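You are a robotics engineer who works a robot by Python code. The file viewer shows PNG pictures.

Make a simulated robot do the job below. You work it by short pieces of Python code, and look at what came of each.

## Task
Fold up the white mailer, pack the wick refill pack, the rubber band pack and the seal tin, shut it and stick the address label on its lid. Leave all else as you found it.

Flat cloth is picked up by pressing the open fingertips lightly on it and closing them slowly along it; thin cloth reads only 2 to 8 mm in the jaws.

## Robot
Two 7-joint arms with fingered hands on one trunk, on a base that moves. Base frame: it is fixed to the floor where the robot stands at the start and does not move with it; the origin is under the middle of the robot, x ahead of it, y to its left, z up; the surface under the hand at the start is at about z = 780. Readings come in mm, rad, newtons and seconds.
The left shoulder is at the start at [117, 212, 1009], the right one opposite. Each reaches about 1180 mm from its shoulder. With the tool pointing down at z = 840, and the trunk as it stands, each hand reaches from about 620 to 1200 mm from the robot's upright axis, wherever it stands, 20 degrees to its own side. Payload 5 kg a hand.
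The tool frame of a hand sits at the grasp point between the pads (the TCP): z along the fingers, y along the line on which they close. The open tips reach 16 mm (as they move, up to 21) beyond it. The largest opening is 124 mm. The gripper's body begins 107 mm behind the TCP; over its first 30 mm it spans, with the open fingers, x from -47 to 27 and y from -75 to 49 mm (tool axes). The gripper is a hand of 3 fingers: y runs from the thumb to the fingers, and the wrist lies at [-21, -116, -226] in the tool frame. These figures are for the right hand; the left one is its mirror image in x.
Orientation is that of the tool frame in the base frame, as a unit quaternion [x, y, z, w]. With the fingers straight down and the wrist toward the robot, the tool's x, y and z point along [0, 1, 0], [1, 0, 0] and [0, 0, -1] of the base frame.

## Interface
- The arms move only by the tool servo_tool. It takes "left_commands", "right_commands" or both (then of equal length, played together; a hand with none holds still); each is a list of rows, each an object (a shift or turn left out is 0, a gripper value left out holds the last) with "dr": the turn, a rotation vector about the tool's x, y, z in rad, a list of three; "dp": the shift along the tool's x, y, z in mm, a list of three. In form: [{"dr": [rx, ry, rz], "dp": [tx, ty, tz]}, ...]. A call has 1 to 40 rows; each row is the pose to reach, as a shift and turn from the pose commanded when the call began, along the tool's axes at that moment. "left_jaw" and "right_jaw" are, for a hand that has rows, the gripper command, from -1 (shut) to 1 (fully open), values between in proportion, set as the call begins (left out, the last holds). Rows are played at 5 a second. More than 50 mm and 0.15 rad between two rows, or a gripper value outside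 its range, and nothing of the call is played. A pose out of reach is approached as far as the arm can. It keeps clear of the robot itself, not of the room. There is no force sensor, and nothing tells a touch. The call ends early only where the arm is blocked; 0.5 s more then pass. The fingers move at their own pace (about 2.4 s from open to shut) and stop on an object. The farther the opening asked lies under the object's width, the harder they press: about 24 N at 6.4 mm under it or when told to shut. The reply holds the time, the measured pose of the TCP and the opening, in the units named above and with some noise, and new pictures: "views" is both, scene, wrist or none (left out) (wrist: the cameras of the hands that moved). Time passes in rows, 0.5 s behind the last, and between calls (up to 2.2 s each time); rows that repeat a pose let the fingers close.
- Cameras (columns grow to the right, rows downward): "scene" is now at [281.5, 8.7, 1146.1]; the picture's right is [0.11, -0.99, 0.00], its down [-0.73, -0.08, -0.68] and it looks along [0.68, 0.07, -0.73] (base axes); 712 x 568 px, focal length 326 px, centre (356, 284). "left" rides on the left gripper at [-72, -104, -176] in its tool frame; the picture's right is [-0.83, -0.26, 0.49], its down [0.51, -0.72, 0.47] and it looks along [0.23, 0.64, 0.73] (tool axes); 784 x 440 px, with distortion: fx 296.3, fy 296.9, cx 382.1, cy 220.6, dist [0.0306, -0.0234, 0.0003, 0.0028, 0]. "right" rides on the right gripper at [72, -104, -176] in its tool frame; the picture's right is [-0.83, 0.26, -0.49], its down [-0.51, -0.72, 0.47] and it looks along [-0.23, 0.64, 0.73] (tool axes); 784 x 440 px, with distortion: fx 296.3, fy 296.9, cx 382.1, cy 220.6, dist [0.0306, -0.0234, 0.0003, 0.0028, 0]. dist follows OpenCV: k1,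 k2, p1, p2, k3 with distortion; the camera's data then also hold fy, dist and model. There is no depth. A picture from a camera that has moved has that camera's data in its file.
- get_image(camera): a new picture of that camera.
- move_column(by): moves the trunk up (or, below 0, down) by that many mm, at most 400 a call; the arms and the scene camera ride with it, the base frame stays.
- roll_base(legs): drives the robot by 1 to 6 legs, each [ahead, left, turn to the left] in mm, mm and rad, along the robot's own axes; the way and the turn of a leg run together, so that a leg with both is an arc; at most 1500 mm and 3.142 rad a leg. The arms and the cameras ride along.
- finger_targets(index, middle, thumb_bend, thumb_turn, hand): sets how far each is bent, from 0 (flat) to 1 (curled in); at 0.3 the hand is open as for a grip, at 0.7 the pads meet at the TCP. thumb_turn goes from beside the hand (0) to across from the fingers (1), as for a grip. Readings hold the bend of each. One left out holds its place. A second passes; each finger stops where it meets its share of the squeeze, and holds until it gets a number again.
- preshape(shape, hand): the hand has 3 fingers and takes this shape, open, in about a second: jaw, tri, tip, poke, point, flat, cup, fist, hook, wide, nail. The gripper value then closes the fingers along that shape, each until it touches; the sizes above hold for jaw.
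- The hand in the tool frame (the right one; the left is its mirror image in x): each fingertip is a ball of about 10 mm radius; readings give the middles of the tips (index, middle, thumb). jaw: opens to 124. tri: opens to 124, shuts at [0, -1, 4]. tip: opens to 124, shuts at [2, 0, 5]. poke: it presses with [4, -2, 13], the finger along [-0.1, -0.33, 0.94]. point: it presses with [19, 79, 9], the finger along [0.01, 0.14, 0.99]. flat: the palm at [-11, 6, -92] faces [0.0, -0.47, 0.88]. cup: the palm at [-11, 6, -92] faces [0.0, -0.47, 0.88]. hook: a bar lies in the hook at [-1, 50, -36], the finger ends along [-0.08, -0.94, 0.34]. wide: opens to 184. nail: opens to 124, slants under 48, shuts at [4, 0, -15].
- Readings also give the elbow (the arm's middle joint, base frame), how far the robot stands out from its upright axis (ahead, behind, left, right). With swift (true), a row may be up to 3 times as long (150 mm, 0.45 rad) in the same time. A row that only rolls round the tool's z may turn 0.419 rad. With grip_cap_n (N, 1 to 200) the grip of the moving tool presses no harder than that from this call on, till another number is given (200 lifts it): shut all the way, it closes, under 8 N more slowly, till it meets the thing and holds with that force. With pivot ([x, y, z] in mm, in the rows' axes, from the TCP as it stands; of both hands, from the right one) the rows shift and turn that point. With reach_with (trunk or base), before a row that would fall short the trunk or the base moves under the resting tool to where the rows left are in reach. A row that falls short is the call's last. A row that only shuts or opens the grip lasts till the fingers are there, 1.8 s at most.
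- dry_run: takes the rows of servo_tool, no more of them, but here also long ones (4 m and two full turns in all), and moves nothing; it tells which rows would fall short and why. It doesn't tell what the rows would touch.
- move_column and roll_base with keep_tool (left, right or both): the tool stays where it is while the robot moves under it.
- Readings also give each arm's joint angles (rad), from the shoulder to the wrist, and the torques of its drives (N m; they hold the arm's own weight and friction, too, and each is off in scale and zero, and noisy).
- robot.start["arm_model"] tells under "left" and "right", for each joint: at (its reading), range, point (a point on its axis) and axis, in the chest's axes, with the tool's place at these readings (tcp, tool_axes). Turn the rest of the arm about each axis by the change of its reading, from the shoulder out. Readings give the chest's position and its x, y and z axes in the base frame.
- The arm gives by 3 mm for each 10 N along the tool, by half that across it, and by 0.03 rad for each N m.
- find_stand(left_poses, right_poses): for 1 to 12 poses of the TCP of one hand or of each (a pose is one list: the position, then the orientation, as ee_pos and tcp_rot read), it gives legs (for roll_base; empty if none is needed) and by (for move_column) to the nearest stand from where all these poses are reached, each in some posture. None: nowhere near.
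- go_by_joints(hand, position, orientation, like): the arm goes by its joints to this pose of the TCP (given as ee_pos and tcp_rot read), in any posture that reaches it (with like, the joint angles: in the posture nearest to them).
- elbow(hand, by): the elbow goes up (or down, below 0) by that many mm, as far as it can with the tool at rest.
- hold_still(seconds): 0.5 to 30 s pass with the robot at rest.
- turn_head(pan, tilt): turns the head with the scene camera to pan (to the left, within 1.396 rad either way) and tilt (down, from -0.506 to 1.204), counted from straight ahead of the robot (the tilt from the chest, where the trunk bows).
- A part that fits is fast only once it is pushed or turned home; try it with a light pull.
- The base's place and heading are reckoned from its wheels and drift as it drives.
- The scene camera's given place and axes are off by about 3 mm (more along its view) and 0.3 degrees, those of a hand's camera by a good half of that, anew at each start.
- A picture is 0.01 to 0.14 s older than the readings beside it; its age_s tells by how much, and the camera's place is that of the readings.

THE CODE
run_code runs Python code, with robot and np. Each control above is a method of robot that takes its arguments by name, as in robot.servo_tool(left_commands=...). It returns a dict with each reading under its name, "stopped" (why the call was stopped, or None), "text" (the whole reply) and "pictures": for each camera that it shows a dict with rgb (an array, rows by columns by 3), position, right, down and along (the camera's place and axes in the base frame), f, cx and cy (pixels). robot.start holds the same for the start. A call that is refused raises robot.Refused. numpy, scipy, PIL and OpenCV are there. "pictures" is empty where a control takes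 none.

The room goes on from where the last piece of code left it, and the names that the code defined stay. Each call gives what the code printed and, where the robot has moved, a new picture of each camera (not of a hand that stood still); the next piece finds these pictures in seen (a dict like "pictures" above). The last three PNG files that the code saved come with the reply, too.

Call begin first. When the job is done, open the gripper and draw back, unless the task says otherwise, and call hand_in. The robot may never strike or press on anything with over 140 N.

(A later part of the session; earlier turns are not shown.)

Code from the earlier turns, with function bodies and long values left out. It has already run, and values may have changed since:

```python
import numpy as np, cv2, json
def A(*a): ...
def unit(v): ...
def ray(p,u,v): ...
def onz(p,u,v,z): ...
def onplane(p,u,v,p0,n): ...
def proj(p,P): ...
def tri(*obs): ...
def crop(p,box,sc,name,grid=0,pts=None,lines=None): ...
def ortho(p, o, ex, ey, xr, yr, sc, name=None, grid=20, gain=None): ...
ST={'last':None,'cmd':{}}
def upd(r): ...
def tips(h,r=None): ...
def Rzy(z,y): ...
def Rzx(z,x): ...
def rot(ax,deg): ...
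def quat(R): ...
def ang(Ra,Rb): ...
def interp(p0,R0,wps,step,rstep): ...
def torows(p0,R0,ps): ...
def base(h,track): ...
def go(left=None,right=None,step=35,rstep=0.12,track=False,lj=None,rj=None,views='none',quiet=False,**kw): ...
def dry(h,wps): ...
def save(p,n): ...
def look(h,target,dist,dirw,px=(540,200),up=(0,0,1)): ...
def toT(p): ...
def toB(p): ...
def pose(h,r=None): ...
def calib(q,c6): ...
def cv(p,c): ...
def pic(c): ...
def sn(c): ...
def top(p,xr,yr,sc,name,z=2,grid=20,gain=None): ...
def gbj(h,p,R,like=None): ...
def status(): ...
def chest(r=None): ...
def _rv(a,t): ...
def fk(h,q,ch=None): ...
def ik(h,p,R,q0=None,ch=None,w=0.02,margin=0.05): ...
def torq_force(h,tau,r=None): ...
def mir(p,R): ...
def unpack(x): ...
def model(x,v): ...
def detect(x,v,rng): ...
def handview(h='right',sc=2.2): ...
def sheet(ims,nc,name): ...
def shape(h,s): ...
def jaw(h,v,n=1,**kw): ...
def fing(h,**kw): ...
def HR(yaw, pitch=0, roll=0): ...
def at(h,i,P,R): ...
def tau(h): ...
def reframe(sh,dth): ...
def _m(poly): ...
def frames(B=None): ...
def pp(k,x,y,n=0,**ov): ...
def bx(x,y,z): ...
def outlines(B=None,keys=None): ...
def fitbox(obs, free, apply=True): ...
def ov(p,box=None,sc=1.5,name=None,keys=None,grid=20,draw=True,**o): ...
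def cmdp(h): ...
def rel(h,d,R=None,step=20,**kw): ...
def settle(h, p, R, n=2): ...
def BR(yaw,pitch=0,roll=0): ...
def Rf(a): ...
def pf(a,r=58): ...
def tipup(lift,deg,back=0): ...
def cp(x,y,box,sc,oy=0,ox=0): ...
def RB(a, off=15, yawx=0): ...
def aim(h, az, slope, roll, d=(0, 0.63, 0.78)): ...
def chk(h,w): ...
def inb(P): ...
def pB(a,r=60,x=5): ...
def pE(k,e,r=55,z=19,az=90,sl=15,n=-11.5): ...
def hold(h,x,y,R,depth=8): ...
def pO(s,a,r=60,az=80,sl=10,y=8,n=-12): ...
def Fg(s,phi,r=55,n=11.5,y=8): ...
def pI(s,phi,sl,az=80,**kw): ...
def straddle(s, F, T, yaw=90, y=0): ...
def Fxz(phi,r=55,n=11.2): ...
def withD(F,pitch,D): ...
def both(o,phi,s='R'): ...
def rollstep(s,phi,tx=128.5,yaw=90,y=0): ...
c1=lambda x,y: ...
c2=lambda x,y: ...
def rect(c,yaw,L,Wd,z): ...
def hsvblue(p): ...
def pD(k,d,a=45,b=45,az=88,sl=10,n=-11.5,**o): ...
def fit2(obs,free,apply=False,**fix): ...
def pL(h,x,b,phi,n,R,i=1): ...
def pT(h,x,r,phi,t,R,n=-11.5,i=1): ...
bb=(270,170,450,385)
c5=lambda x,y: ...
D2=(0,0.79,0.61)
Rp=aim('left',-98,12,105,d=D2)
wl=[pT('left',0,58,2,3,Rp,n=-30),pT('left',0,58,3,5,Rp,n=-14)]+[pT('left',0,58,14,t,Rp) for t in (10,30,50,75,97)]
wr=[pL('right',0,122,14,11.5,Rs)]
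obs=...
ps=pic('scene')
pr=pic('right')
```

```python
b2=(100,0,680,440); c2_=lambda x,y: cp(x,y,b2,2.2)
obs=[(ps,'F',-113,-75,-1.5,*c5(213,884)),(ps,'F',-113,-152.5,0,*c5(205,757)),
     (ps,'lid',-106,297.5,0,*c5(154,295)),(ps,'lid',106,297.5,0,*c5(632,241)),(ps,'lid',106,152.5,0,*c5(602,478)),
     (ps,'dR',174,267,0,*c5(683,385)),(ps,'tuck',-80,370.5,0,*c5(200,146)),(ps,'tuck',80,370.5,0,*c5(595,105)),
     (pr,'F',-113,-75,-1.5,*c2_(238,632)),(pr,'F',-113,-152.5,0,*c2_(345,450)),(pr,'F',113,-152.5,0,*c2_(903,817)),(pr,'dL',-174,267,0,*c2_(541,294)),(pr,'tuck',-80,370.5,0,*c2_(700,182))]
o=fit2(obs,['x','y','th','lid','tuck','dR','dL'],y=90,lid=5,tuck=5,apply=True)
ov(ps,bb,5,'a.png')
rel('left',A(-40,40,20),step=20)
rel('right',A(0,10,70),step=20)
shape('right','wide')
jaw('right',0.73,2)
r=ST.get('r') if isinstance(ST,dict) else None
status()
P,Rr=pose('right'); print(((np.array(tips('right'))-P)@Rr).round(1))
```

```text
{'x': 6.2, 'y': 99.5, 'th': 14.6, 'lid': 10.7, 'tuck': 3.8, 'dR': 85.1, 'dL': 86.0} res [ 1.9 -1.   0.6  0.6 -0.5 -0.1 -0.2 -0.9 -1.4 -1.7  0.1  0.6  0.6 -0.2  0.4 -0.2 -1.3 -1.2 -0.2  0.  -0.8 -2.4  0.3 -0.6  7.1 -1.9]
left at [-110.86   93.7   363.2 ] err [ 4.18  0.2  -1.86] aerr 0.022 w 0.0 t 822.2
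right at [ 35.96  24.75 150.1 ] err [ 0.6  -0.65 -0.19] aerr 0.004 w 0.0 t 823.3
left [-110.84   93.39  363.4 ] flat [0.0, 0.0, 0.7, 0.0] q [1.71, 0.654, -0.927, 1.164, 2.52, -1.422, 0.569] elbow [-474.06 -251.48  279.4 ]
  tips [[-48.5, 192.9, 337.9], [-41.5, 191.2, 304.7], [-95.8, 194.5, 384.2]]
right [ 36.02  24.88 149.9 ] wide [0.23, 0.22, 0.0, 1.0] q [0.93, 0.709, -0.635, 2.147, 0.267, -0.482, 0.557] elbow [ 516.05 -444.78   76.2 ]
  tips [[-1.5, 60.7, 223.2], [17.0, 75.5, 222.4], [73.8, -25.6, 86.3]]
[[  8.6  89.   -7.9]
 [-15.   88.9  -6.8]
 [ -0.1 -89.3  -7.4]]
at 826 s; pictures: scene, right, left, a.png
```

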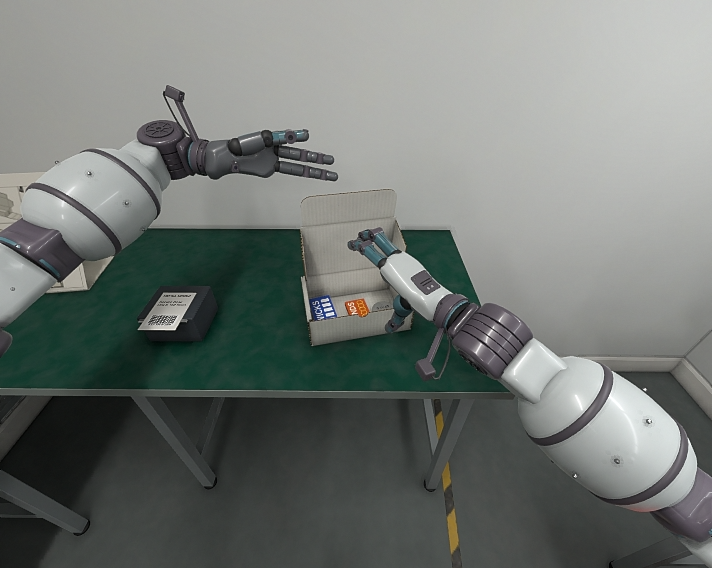

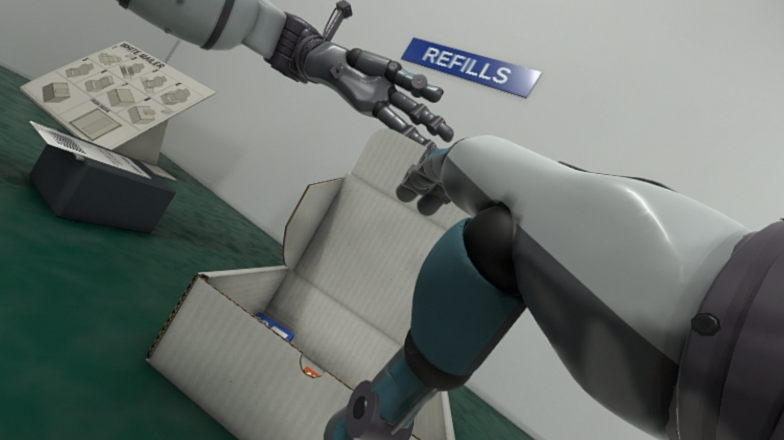

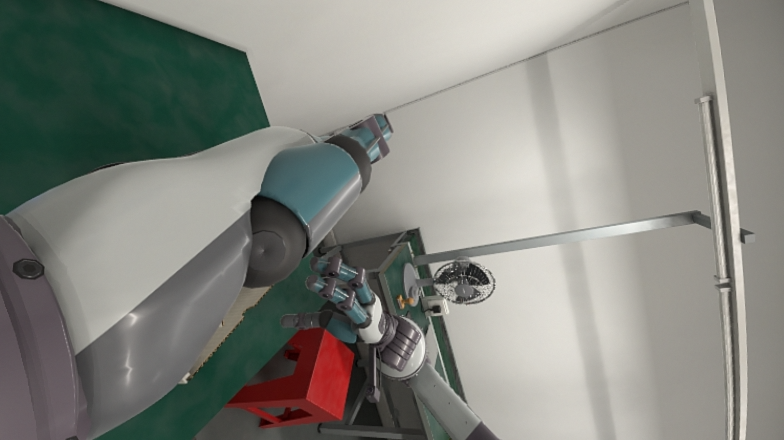

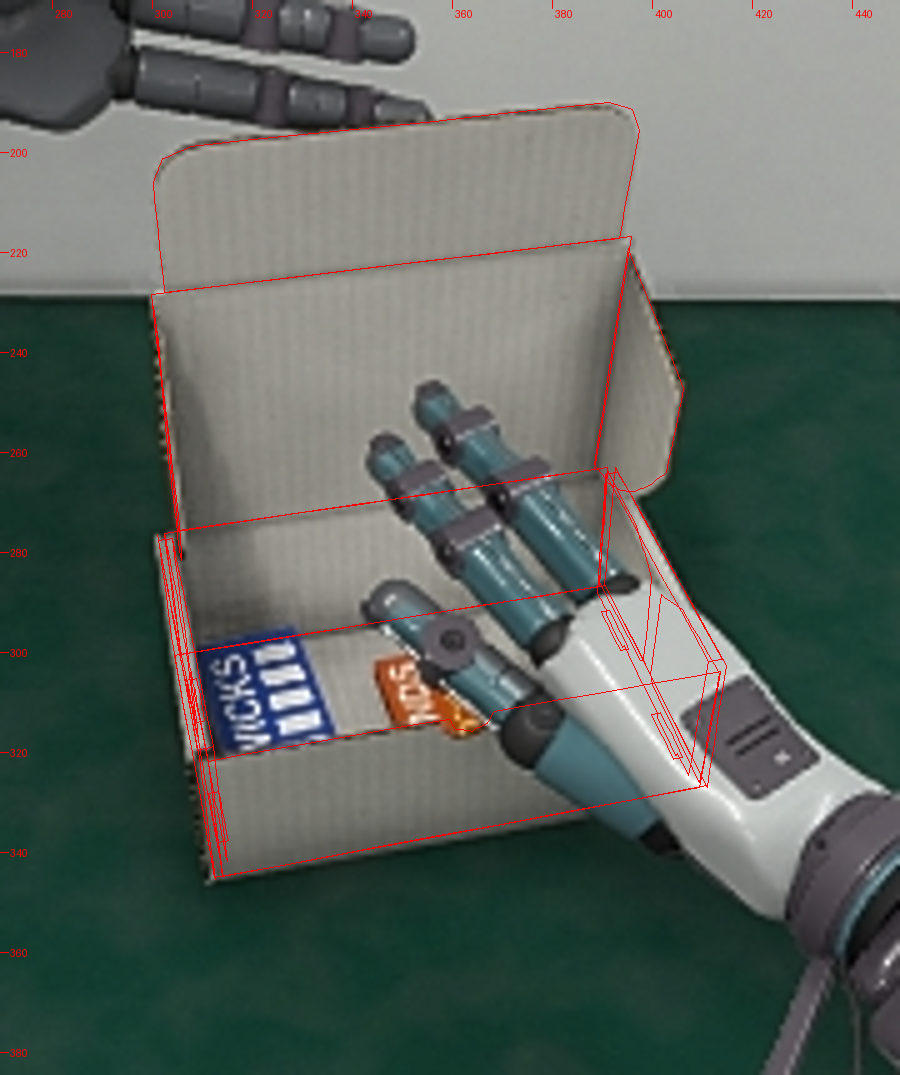

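```python
rel('right',A(0,0,25),step=20)
fing('right',index=0,middle=0,thumb_bend=0.52,thumb_turn=1)
fing('right',index=0,middle=0,thumb_bend=0.52,thumb_turn=1)
status()
P,Rr=pose('right'); tl=((np.array(tips('right'))-P)@Rr); print(tl.round(1))
for sl in (-8,-4,0,4):
    Rs=aim('right',5,sl,0,d=D2)
    w=pL('right',0,120,9,11.5,Rs)
    print(sl,[inb(w[0]+Rs@t).round(1).tolist() for t in tl])
chk('right',[pL('right',0,150,9,60,Rs),w])
ps=pic('scene'); ov(ps,bb,5,'a.png')
```

```text
right at [ 35.87  24.18 174.8 ] err [ 0.51 -1.22 -0.49] aerr 0.008 w 158.6 t 826.9
left [-110.84   93.39  363.4 ] flat [0.0, 0.0, 0.7, 0.0] q [1.71, 0.654, -0.927, 1.164, 2.52, -1.422, 0.569] elbow [-474.06 -251.48  279.4 ]
  tips [[-48.5, 192.9, 337.9], [-41.5, 191.2, 304.7], [-95.8, 194.5, 384.2]]
right [ 35.74  24.23 174.6 ] fingers [0.0, 0.03, 0.32, 1.0] q [0.967, 0.717, -0.632, 2.173, 0.297, -0.527, 0.562] elbow [ 522.18 -432.26   83.8 ]
  tips [[-9.3, 57.1, 284.7], [8.5, 86.6, 284.6], [60.7, -2.6, 124.9]]
[[ 16.5 118.6 -30. ]
 [-15.5 126.9 -20. ]
 [ -4.  -61.5   4. ]]
-8 [[-30.7, 36.0, 197.2], [-0.0, 51.7, 196.2], [-1.5, -63.4, 44.6]]
-4 [[-30.8, 36.1, 198.1], [-0.0, 51.7, 196.2], [-0.6, -73.6, 53.0]]
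0 [[-30.8, 36.2, 199.0], [-0.0, 51.7, 196.2], [0.3, -83.3, 62.0]]
4 [[-30.8, 36.5, 199.9], [-0.0, 51.7, 196.2], [1.0, -92.3, 71.7]]
[ 0.98  0.53 -0.68  2.25  0.07 -1.13  0.67] e 0.0 0.0 elb [ 443. -408.   43.] wr [ 118. -196.  256.] cam [  17. -192.  222.] tips [[-20.0, 77.0, 224.0], [6.0, 99.0, 220.0], [44.0, -40.0, 96.0]]
[ 1.02  0.48 -0.7   2.1   0.07 -1.04  0.65] e 0.0 0.0 elb [ 423. -389.   42.] wr [ 105. -146.  233.] cam [   4. -142.  198.] tips [[-33.0, 127.0, 200.0], [-7.0, 149.0, 196.0], [30.0, 10.0, 72.0]]
every row is in reach
at 829 s; pictures: scene, right, a.png
```

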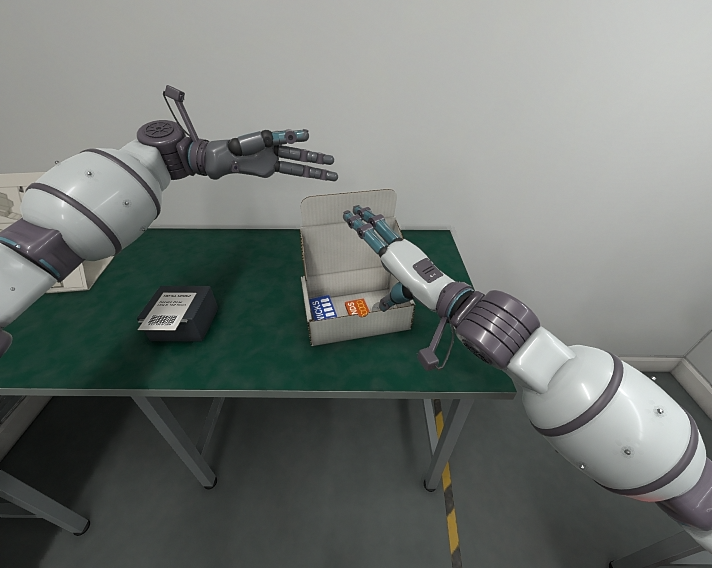

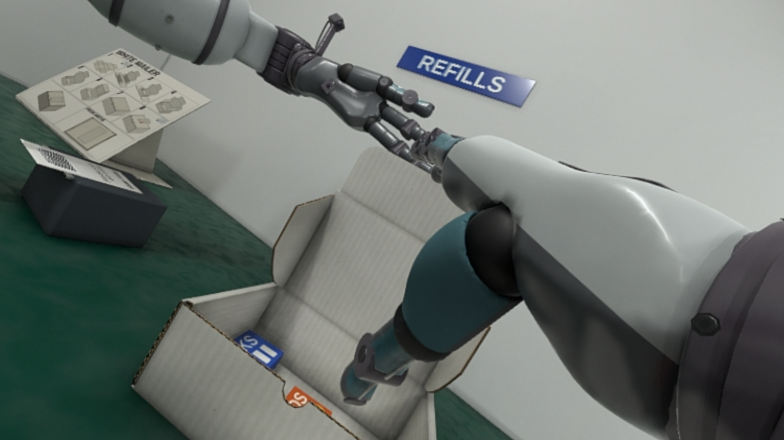

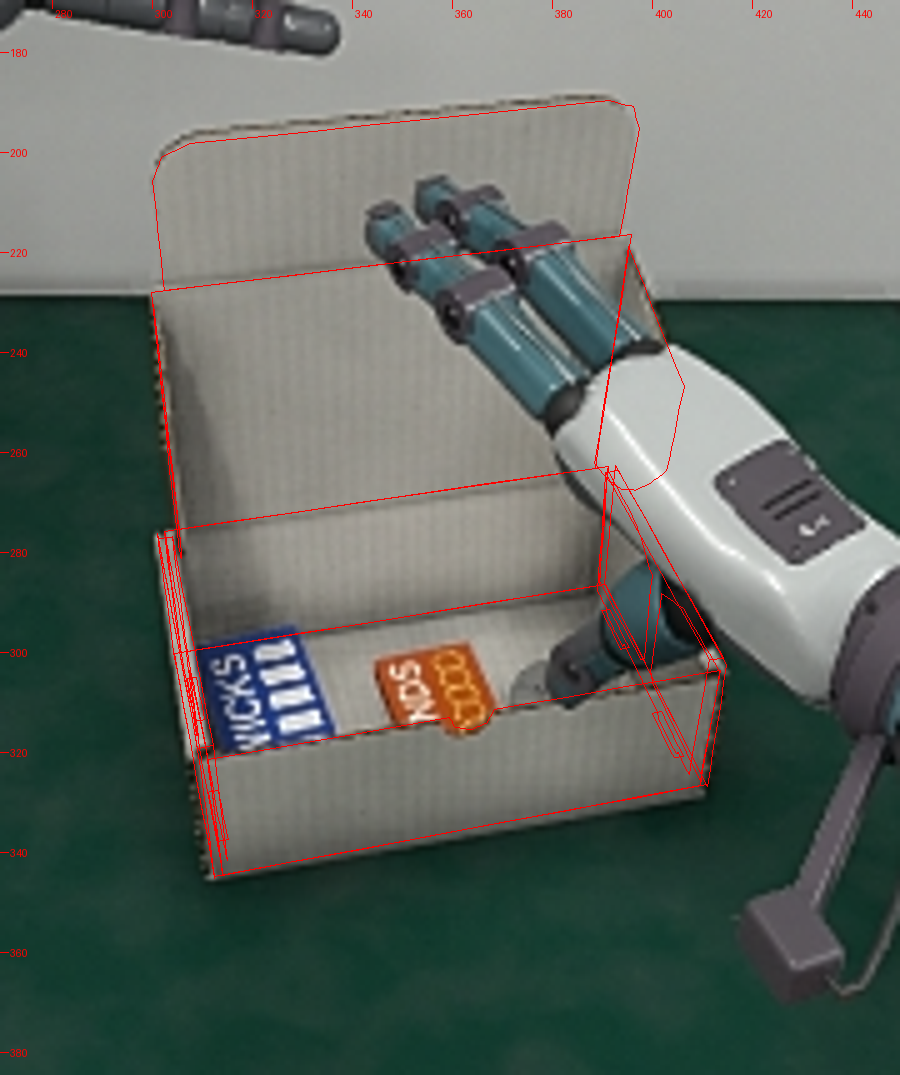

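```python
for k in range(2):
    fing('right',index=0,middle=0,thumb_bend=0.56,thumb_turn=1)
    P,Rr=pose('right'); tl=((np.array(tips('right'))-P)@Rr); print(tl.round(1).tolist())
status()
for sl in (-6,-3,0,3):
    Rs=aim('right',5,sl,0,d=D2)
    w=pL('right',0,120,9,11.5,Rs)
    print(sl,[inb(w[0]+Rs@t).round(1).tolist() for t in tl])
```

```text
[[16.5, 118.6, -30.0], [-14.9, 130.9, -24.0], [-4.2, -57.4, 4.8]]
[[16.5, 118.6, -30.0], [-14.9, 130.9, -24.0], [-4.2, -57.4, 4.8]]
left [-110.84   93.39  363.4 ] flat [0.0, 0.0, 0.7, 0.0] q [1.71, 0.654, -0.927, 1.164, 2.52, -1.422, 0.569] elbow [-474.06 -251.48  279.4 ]
  tips [[-48.5, 192.9, 337.9], [-41.5, 191.2, 304.7], [-95.8, 194.5, 384.2]]
right [ 35.74  24.23 174.6 ] fingers [0.0, 0.0, 0.32, 1.0] q [0.967, 0.717, -0.632, 2.173, 0.297, -0.527, 0.562] elbow [ 522.18 -432.26   83.8 ]
  tips [[-9.3, 57.1, 284.7], [8.4, 85.9, 290.3], [59.0, 0.1, 127.5]]
-6 [[-30.1, 35.9, 192.0], [-0.0, 51.7, 196.2], [-0.5, -65.1, 45.3]]
-3 [[-30.1, 35.7, 192.7], [-0.0, 51.7, 196.2], [0.2, -72.8, 51.6]]
0 [[-30.1, 35.6, 193.4], [-0.0, 51.7, 196.2], [0.8, -80.2, 58.3]]
3 [[-30.1, 35.5, 194.1], [-0.0, 51.7, 196.2], [1.4, -87.2, 65.3]]
at 832 s; pictures: scene, right
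```

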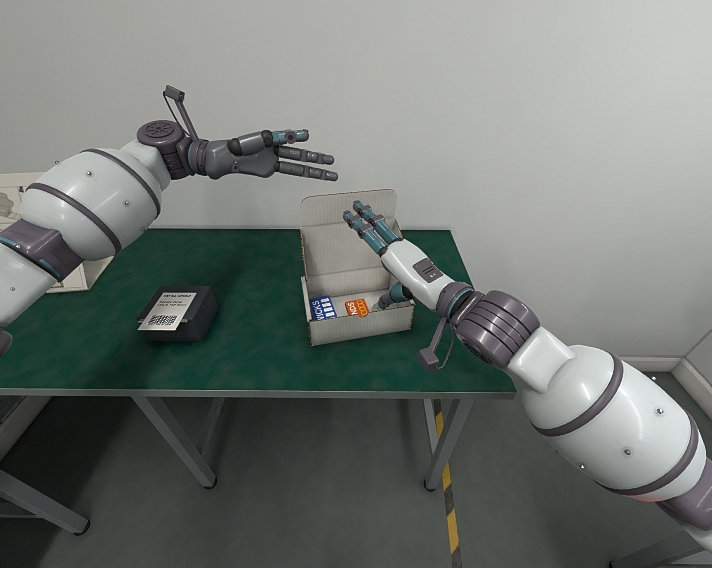

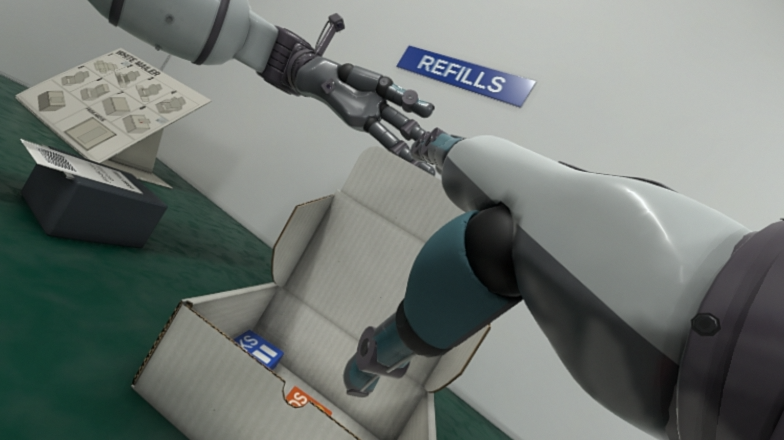

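```python
for k in range(2):
    fing('right',thumb_bend=0.78)
    P,Rr=pose('right'); tl=((np.array(tips('right'))-P)@Rr); print(tl.round(1).tolist())
status()
for sl in (-6,-3,0,3):
    Rs=aim('right',5,sl,0,d=D2)
    w=pL('right',0,120,9,11.5,Rs)
    print(sl,[inb(w[0]+Rs@t).round(1).tolist() for t in tl])
```

```text
[[16.5, 118.6, -30.0], [-14.9, 130.9, -24.0], [-0.8, -16.8, 7.1]]
[[16.5, 118.6, -30.0], [-14.9, 130.9, -24.0], [-0.7, -17.6, 6.7]]
left [-110.84   93.39  363.4 ] flat [0.0, 0.0, 0.7, 0.0] q [1.71, 0.654, -0.927, 1.164, 2.52, -1.422, 0.569] elbow [-474.06 -251.48  279.4 ]
  tips [[-48.5, 192.9, 337.9], [-41.5, 191.2, 304.7], [-95.8, 194.5, 384.2]]
right [ 35.74  24.23 174.6 ] fingers [0.0, 0.0, 0.32, 1.0] q [0.967, 0.717, -0.632, 2.173, 0.297, -0.527, 0.562] elbow [ 522.18 -432.26   83.8 ]
  tips [[-9.3, 57.1, 284.7], [8.4, 85.9, 290.3], [40.0, 19.7, 156.8]]
-6 [[-30.1, 35.9, 192.0], [-0.0, 51.7, 196.2], [-6.6, -35.5, 71.4]]
-3 [[-30.1, 35.7, 192.7], [-0.0, 51.7, 196.2], [-6.1, -41.8, 76.1]]
0 [[-30.1, 35.6, 193.4], [-0.0, 51.7, 196.2], [-5.5, -48.0, 81.1]]
3 [[-30.1, 35.5, 194.1], [-0.0, 51.7, 196.2], [-5.0, -53.8, 86.4]]
at 834 s; pictures: scene, right
```

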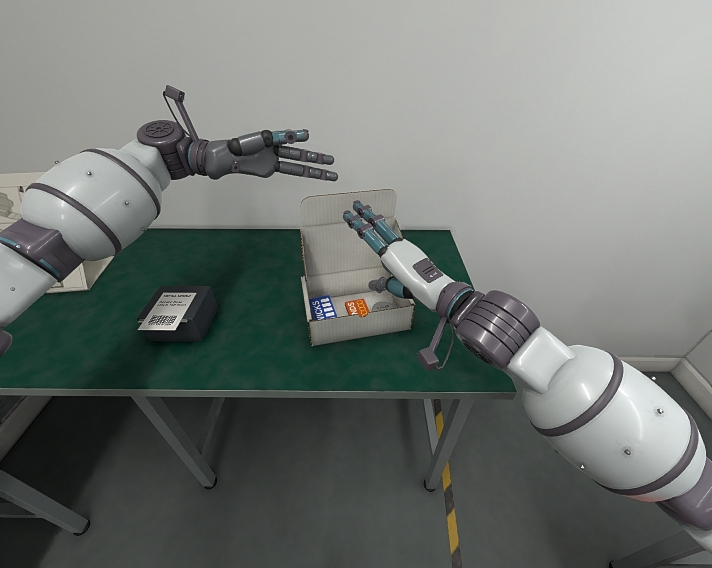

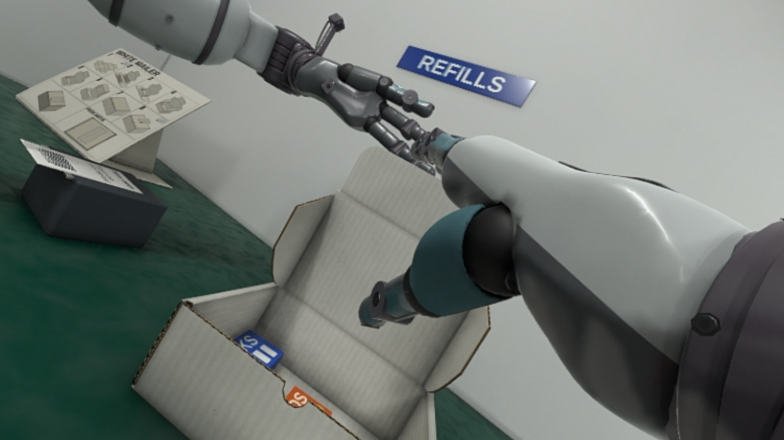

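```python
for k in range(2): fing('right',thumb_bend=0.68)
P,Rr=pose('right'); tl=((np.array(tips('right'))-P)@Rr); print(tl.round(1).tolist())
X0=-26
Rs=aim('right',5,0,0,d=D2)
def sup(b,n=11.5,phi=7): return pL('right',X0,b,phi,n,Rs)
w=sup(122); print([inb(w[0]+Rs@t).round(1).tolist() for t in tl])
Rp=aim('left',-96,12,105,d=D2)
go(right=[sup(165,60),sup(150,24)],left=[pT('left',X0,58,7,2,Rp,n=-34)],step=20)
for b in (140,132,127,124,121):
    go(right=[sup(b,13)],step=8,quiet=True)
    print(b,[inb(t).round(1).tolist() for t in tips('right')[1:]],np.round(tau('right'),1))
ps=pic('scene'); ov(ps,bb,5,'a.png')
```

```text
[[16.5, 118.6, -30.0], [-14.9, 130.9, -24.0], [-2.4, -32.7, 7.8]]
[[-56.1, 39.5, 196.2], [-26.0, 55.6, 199.0], [-28.9, -55.1, 73.8]]
left at [-107.86   80.91  342.3 ] err [-1.58  1.24  0.28] aerr 0.008 w 0.0 t 838.1
right at [-14.05  46.1  128.1 ] err [-0.62  2.53  1.31] aerr 0.006 w 141.8 t 838.1
140 [[-24.2, 50.5, 215.0], [-26.6, -59.5, 90.1]] [26.2  3.4  8.4 13.7 -0.7  1.7  0.3]
132 [[-26.7, 52.8, 208.9], [-28.3, -57.3, 84.0]] [25.5  2.9  8.6 13.7 -0.5  1.6  0.4]
127 [[-27.4, 54.6, 204.1], [-28.0, -55.6, 79.4]] [26.   3.   9.  14.  -0.6  1.7  0.5]
124 [[-24.6, 54.2, 201.5], [-25.3, -56.0, 76.8]] [25.8  2.8  8.2 13.6 -0.5  1.6  0.4]
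121 [[-25.4, 54.0, 197.8], [-27.1, -55.9, 72.8]] [24.3  2.4  9.  13.2 -0.6  1.8  0.5]
at 841 s; pictures: scene, right, left, a.png
```

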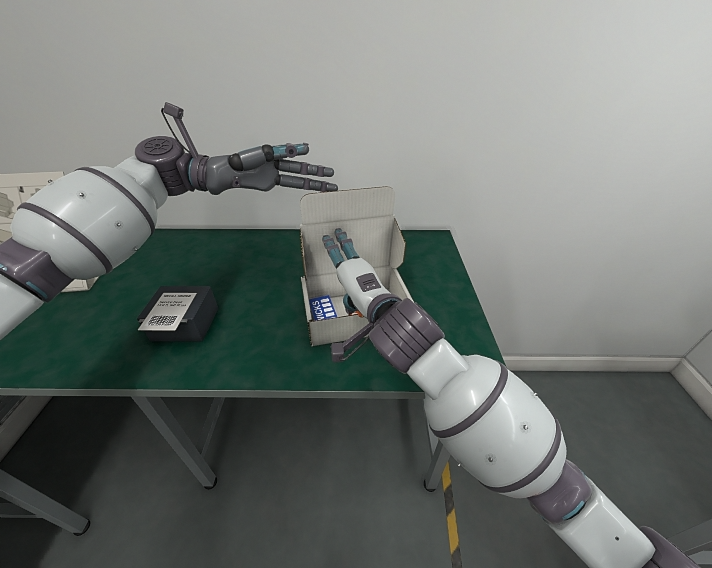

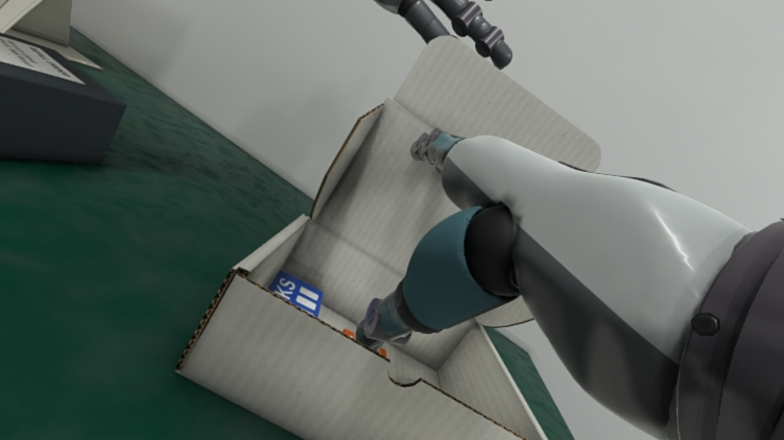

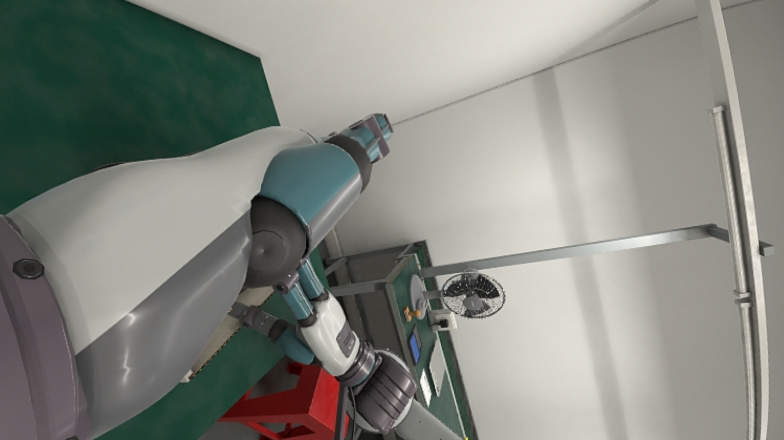

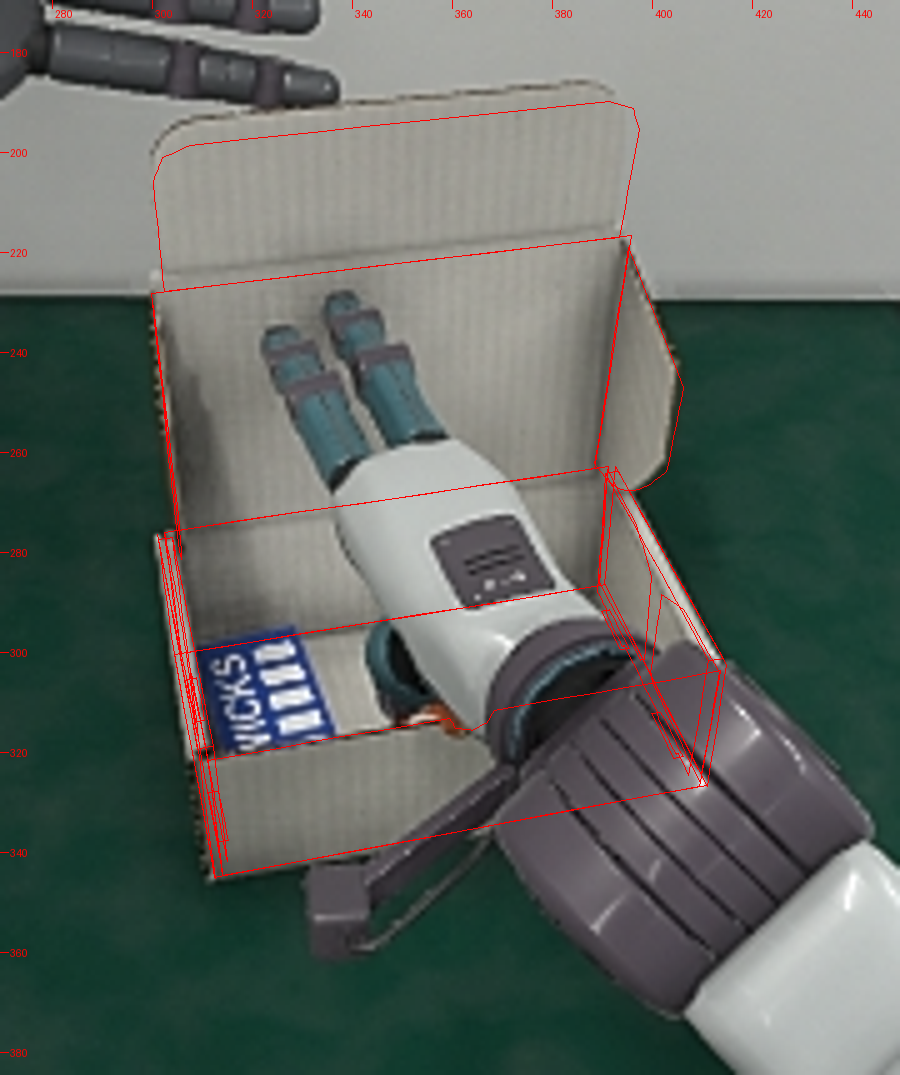

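```python
t0=tau('right')
for b in (118,115,112,109,106):
    go(right=[sup(b,13)],step=8,quiet=True)
    P,Rr=pose('right'); tl=((np.array(tips('right'))-P)@Rr)
    t=tau('right')
    print(b,[inb(t_).round(1).tolist() for t_ in tips('right')[1:]],tl[2].round(1),np.round(t,1))
    if (t0[0]-t[0])+(t0[3]-t[3])>5 or abs(tl[2][1]+32.7)>1.5: break
pl=pic('left'); ov(pl,(160,220,420,440),4,'a.png',lid=6)
```

```text
118 [[-28.3, 54.2, 194.2], [-28.7, -56.1, 69.5]] [ -4.2 -32.1   7.9] [26.3  2.2  7.9 13.4 -0.6  1.6  0.5]
115 [[-25.3, 54.6, 191.9], [-27.1, -55.4, 67.0]] [ -4.2 -32.1   7.9] [25.6  1.9  9.  13.5 -0.4  1.7  0.5]
112 [[-25.5, 55.7, 189.3], [-25.9, -52.7, 66.6]] [ -4.5 -29.4   7.7] [23.2  4.1  6.9 12.6 -0.1  1.1  0.4]
at 843 s; pictures: scene, right, a.png
```

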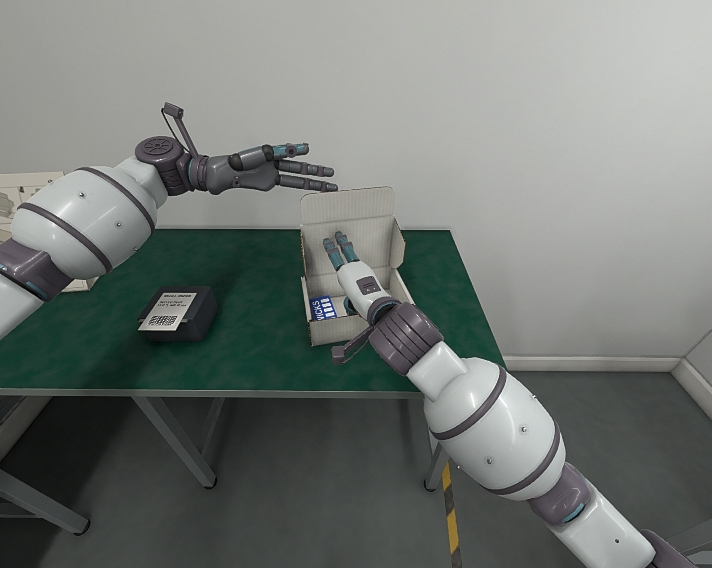

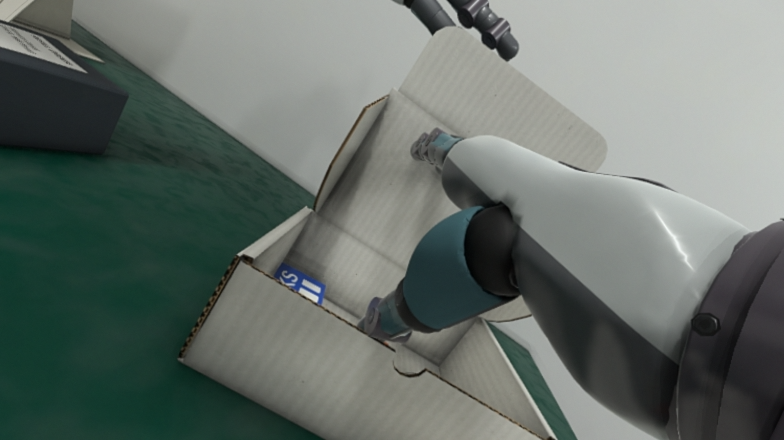

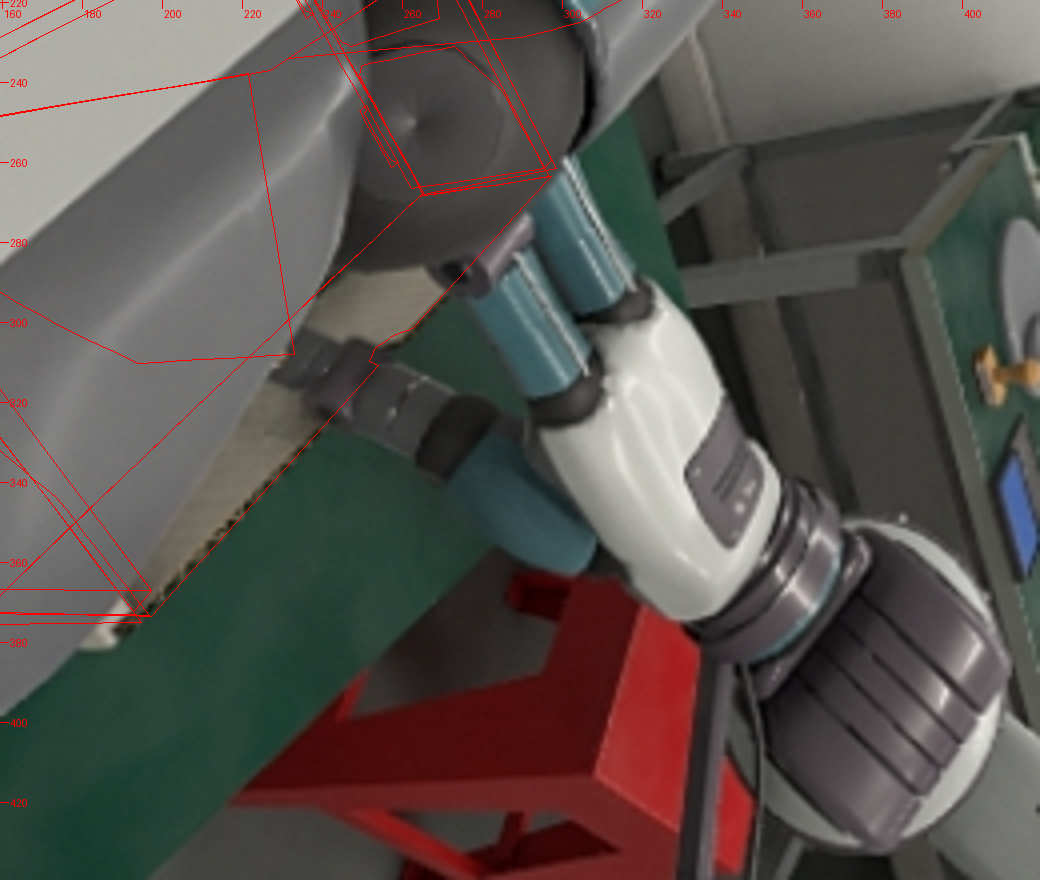

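```python
go(left=[pT('left',X0,58,6,2,Rp,n=-20)],step=8)
tl0=tau('left')
go(left=[pT('left',X0,58,7,t,Rp) for t in (5,20,33,45)],step=4)
print(np.round(tl0,2),np.round(tau('left'),2),np.round(tau('right'),1))
status()
ps=pic('scene'); ov(ps,bb,5,'a.png',lid=7,tuck=45)
pr=pic('right'); ov(pr,(150,0,680,440),2.2,'b.png',lid=7,tuck=45)
```

```text
left at [-101.47   69.89  340.5 ] err [2.2  0.21 0.22] aerr 0.003 w 0.0 t 844.1
left at [-92.62  19.09 326.6 ] err [-2.41  1.08  0.2 ] aerr 0.021 w 0.0 t 847.7
[45.89  8.37 17.38  7.19  1.81  0.4  -0.23] [39.55 10.21 15.89  8.44  1.62 -0.95  0.1 ] [26.3  3.9 10.4 11.9 -0.9  1.2  0.3]
left [-92.62  19.09 326.6 ] flat [0.0, 0.01, 0.7, 0.0] q [1.543, 0.798, -0.89, 1.503, 2.505, -1.192, 0.578] elbow [-524.37 -315.81  243.2 ]
  tips [[-36.6, 123.0, 304.5], [-29.0, 121.4, 270.6], [-84.3, 120.4, 350.3]]
right [-16.97  56.77  90.3 ] fingers [0.0, 0.0, 0.32, 0.98] q [0.934, 0.403, -0.681, 2.066, -0.073, -0.932, 0.639] elbow [ 387.79 -417.2    10.5 ]
  tips [[-57.6, 121.2, 187.4], [-33.6, 143.8, 190.2], [-14.4, 35.3, 62.5]]
at 848 s; pictures: scene, left, a.png, b.png
```

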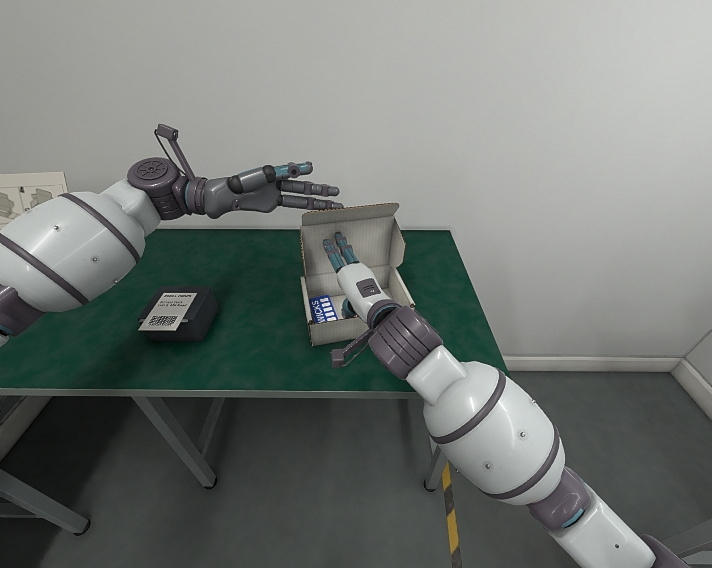

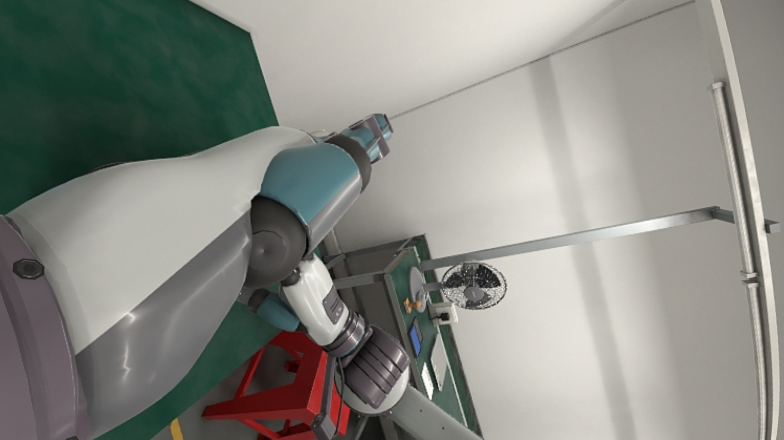

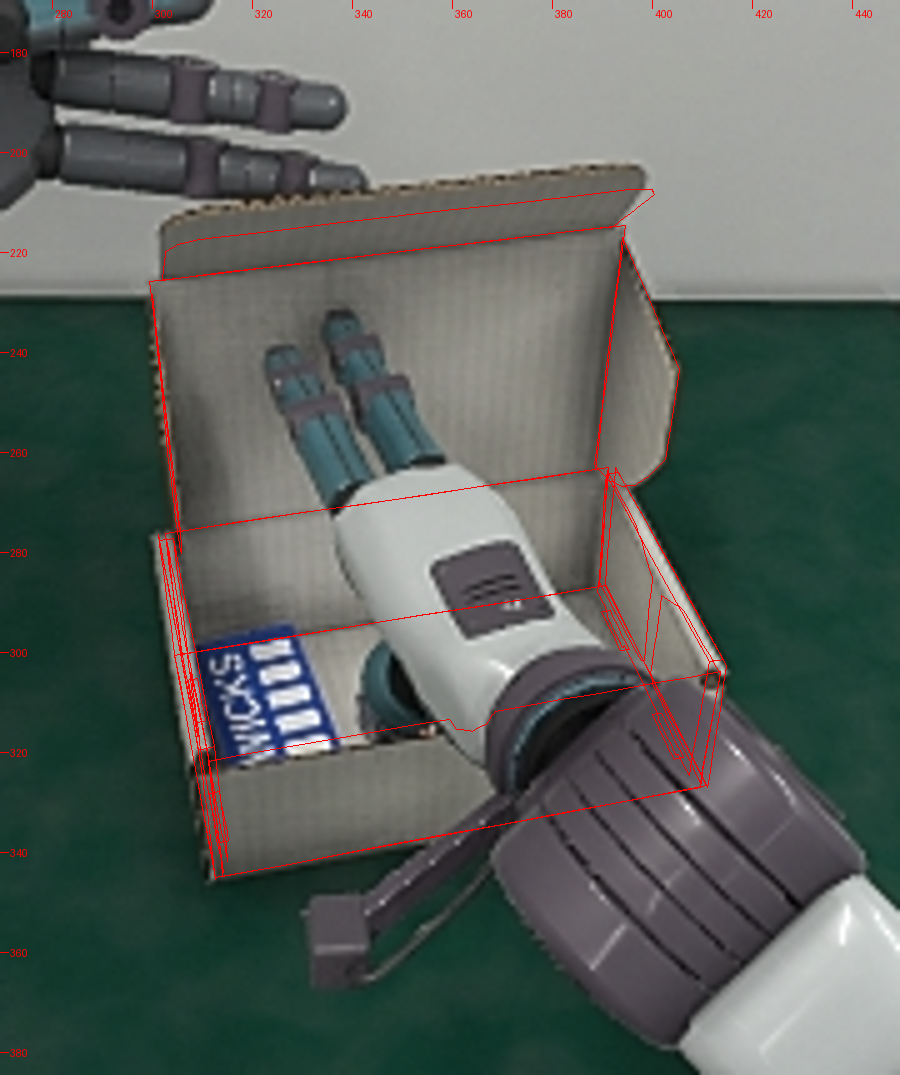

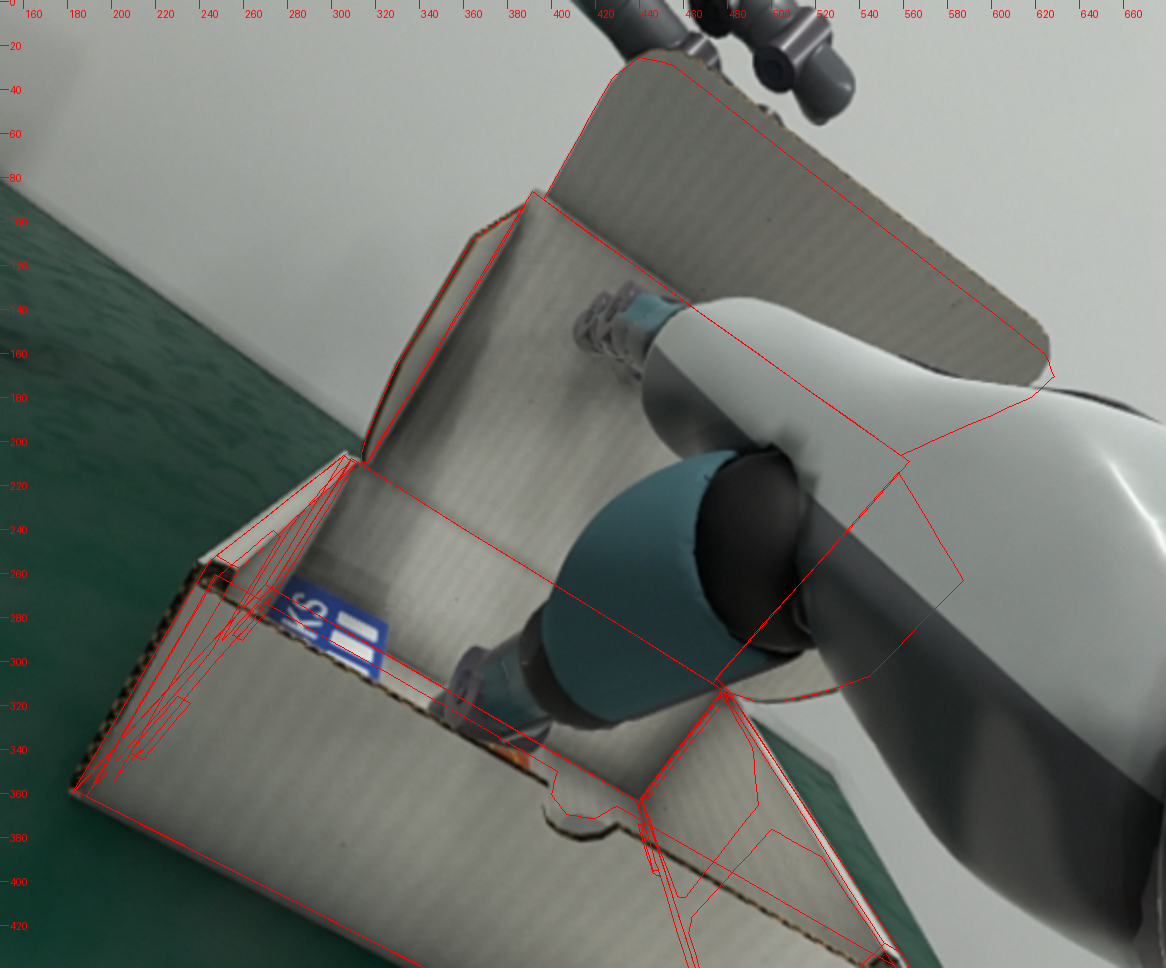

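```python
go(left=[pT('left',X0,58,7,t,Rp) for t in (55,65,75)],step=4)
print(np.round(tau('left'),2),np.round(tau('right'),1))
status()
ps=pic('scene'); ov(ps,bb,5,'a.png',lid=7,tuck=75)
pr=pic('right'); ov(pr,(150,0,680,440),2.2,'b.png',lid=7,tuck=75)
```

```text
left at [-86.12   0.7  303.3 ] err [-0.33 -1.25  0.94] aerr 0.006 w 0.0 t 850.1
[38.31 10.64 16.25  7.71  1.23 -0.45  0.1 ] [25.8  4.4  9.1 13.5 -0.8  1.4  0.4]
left [-86.12   0.7  303.3 ] flat [0.0, 0.03, 0.7, 0.0] q [1.506, 0.817, -0.908, 1.548, 2.51, -1.171, 0.569] elbow [-532.53 -325.37  235.6 ]
  tips [[-28.7, 103.3, 278.6], [-20.6, 97.3, 246.5], [-76.1, 102.3, 324.8]]
right [-17.4   57.03  89.3 ] fingers [0.0, 0.0, 0.32, 0.99] q [0.937, 0.401, -0.681, 2.063, -0.07, -0.935, 0.639] elbow [ 384.78 -415.27   11.2 ]
  tips [[-58.0, 122.0, 186.1], [-33.1, 145.6, 189.6], [-14.8, 35.4, 61.6]]
at 850 s; pictures: scene, left, a.png, b.png
```

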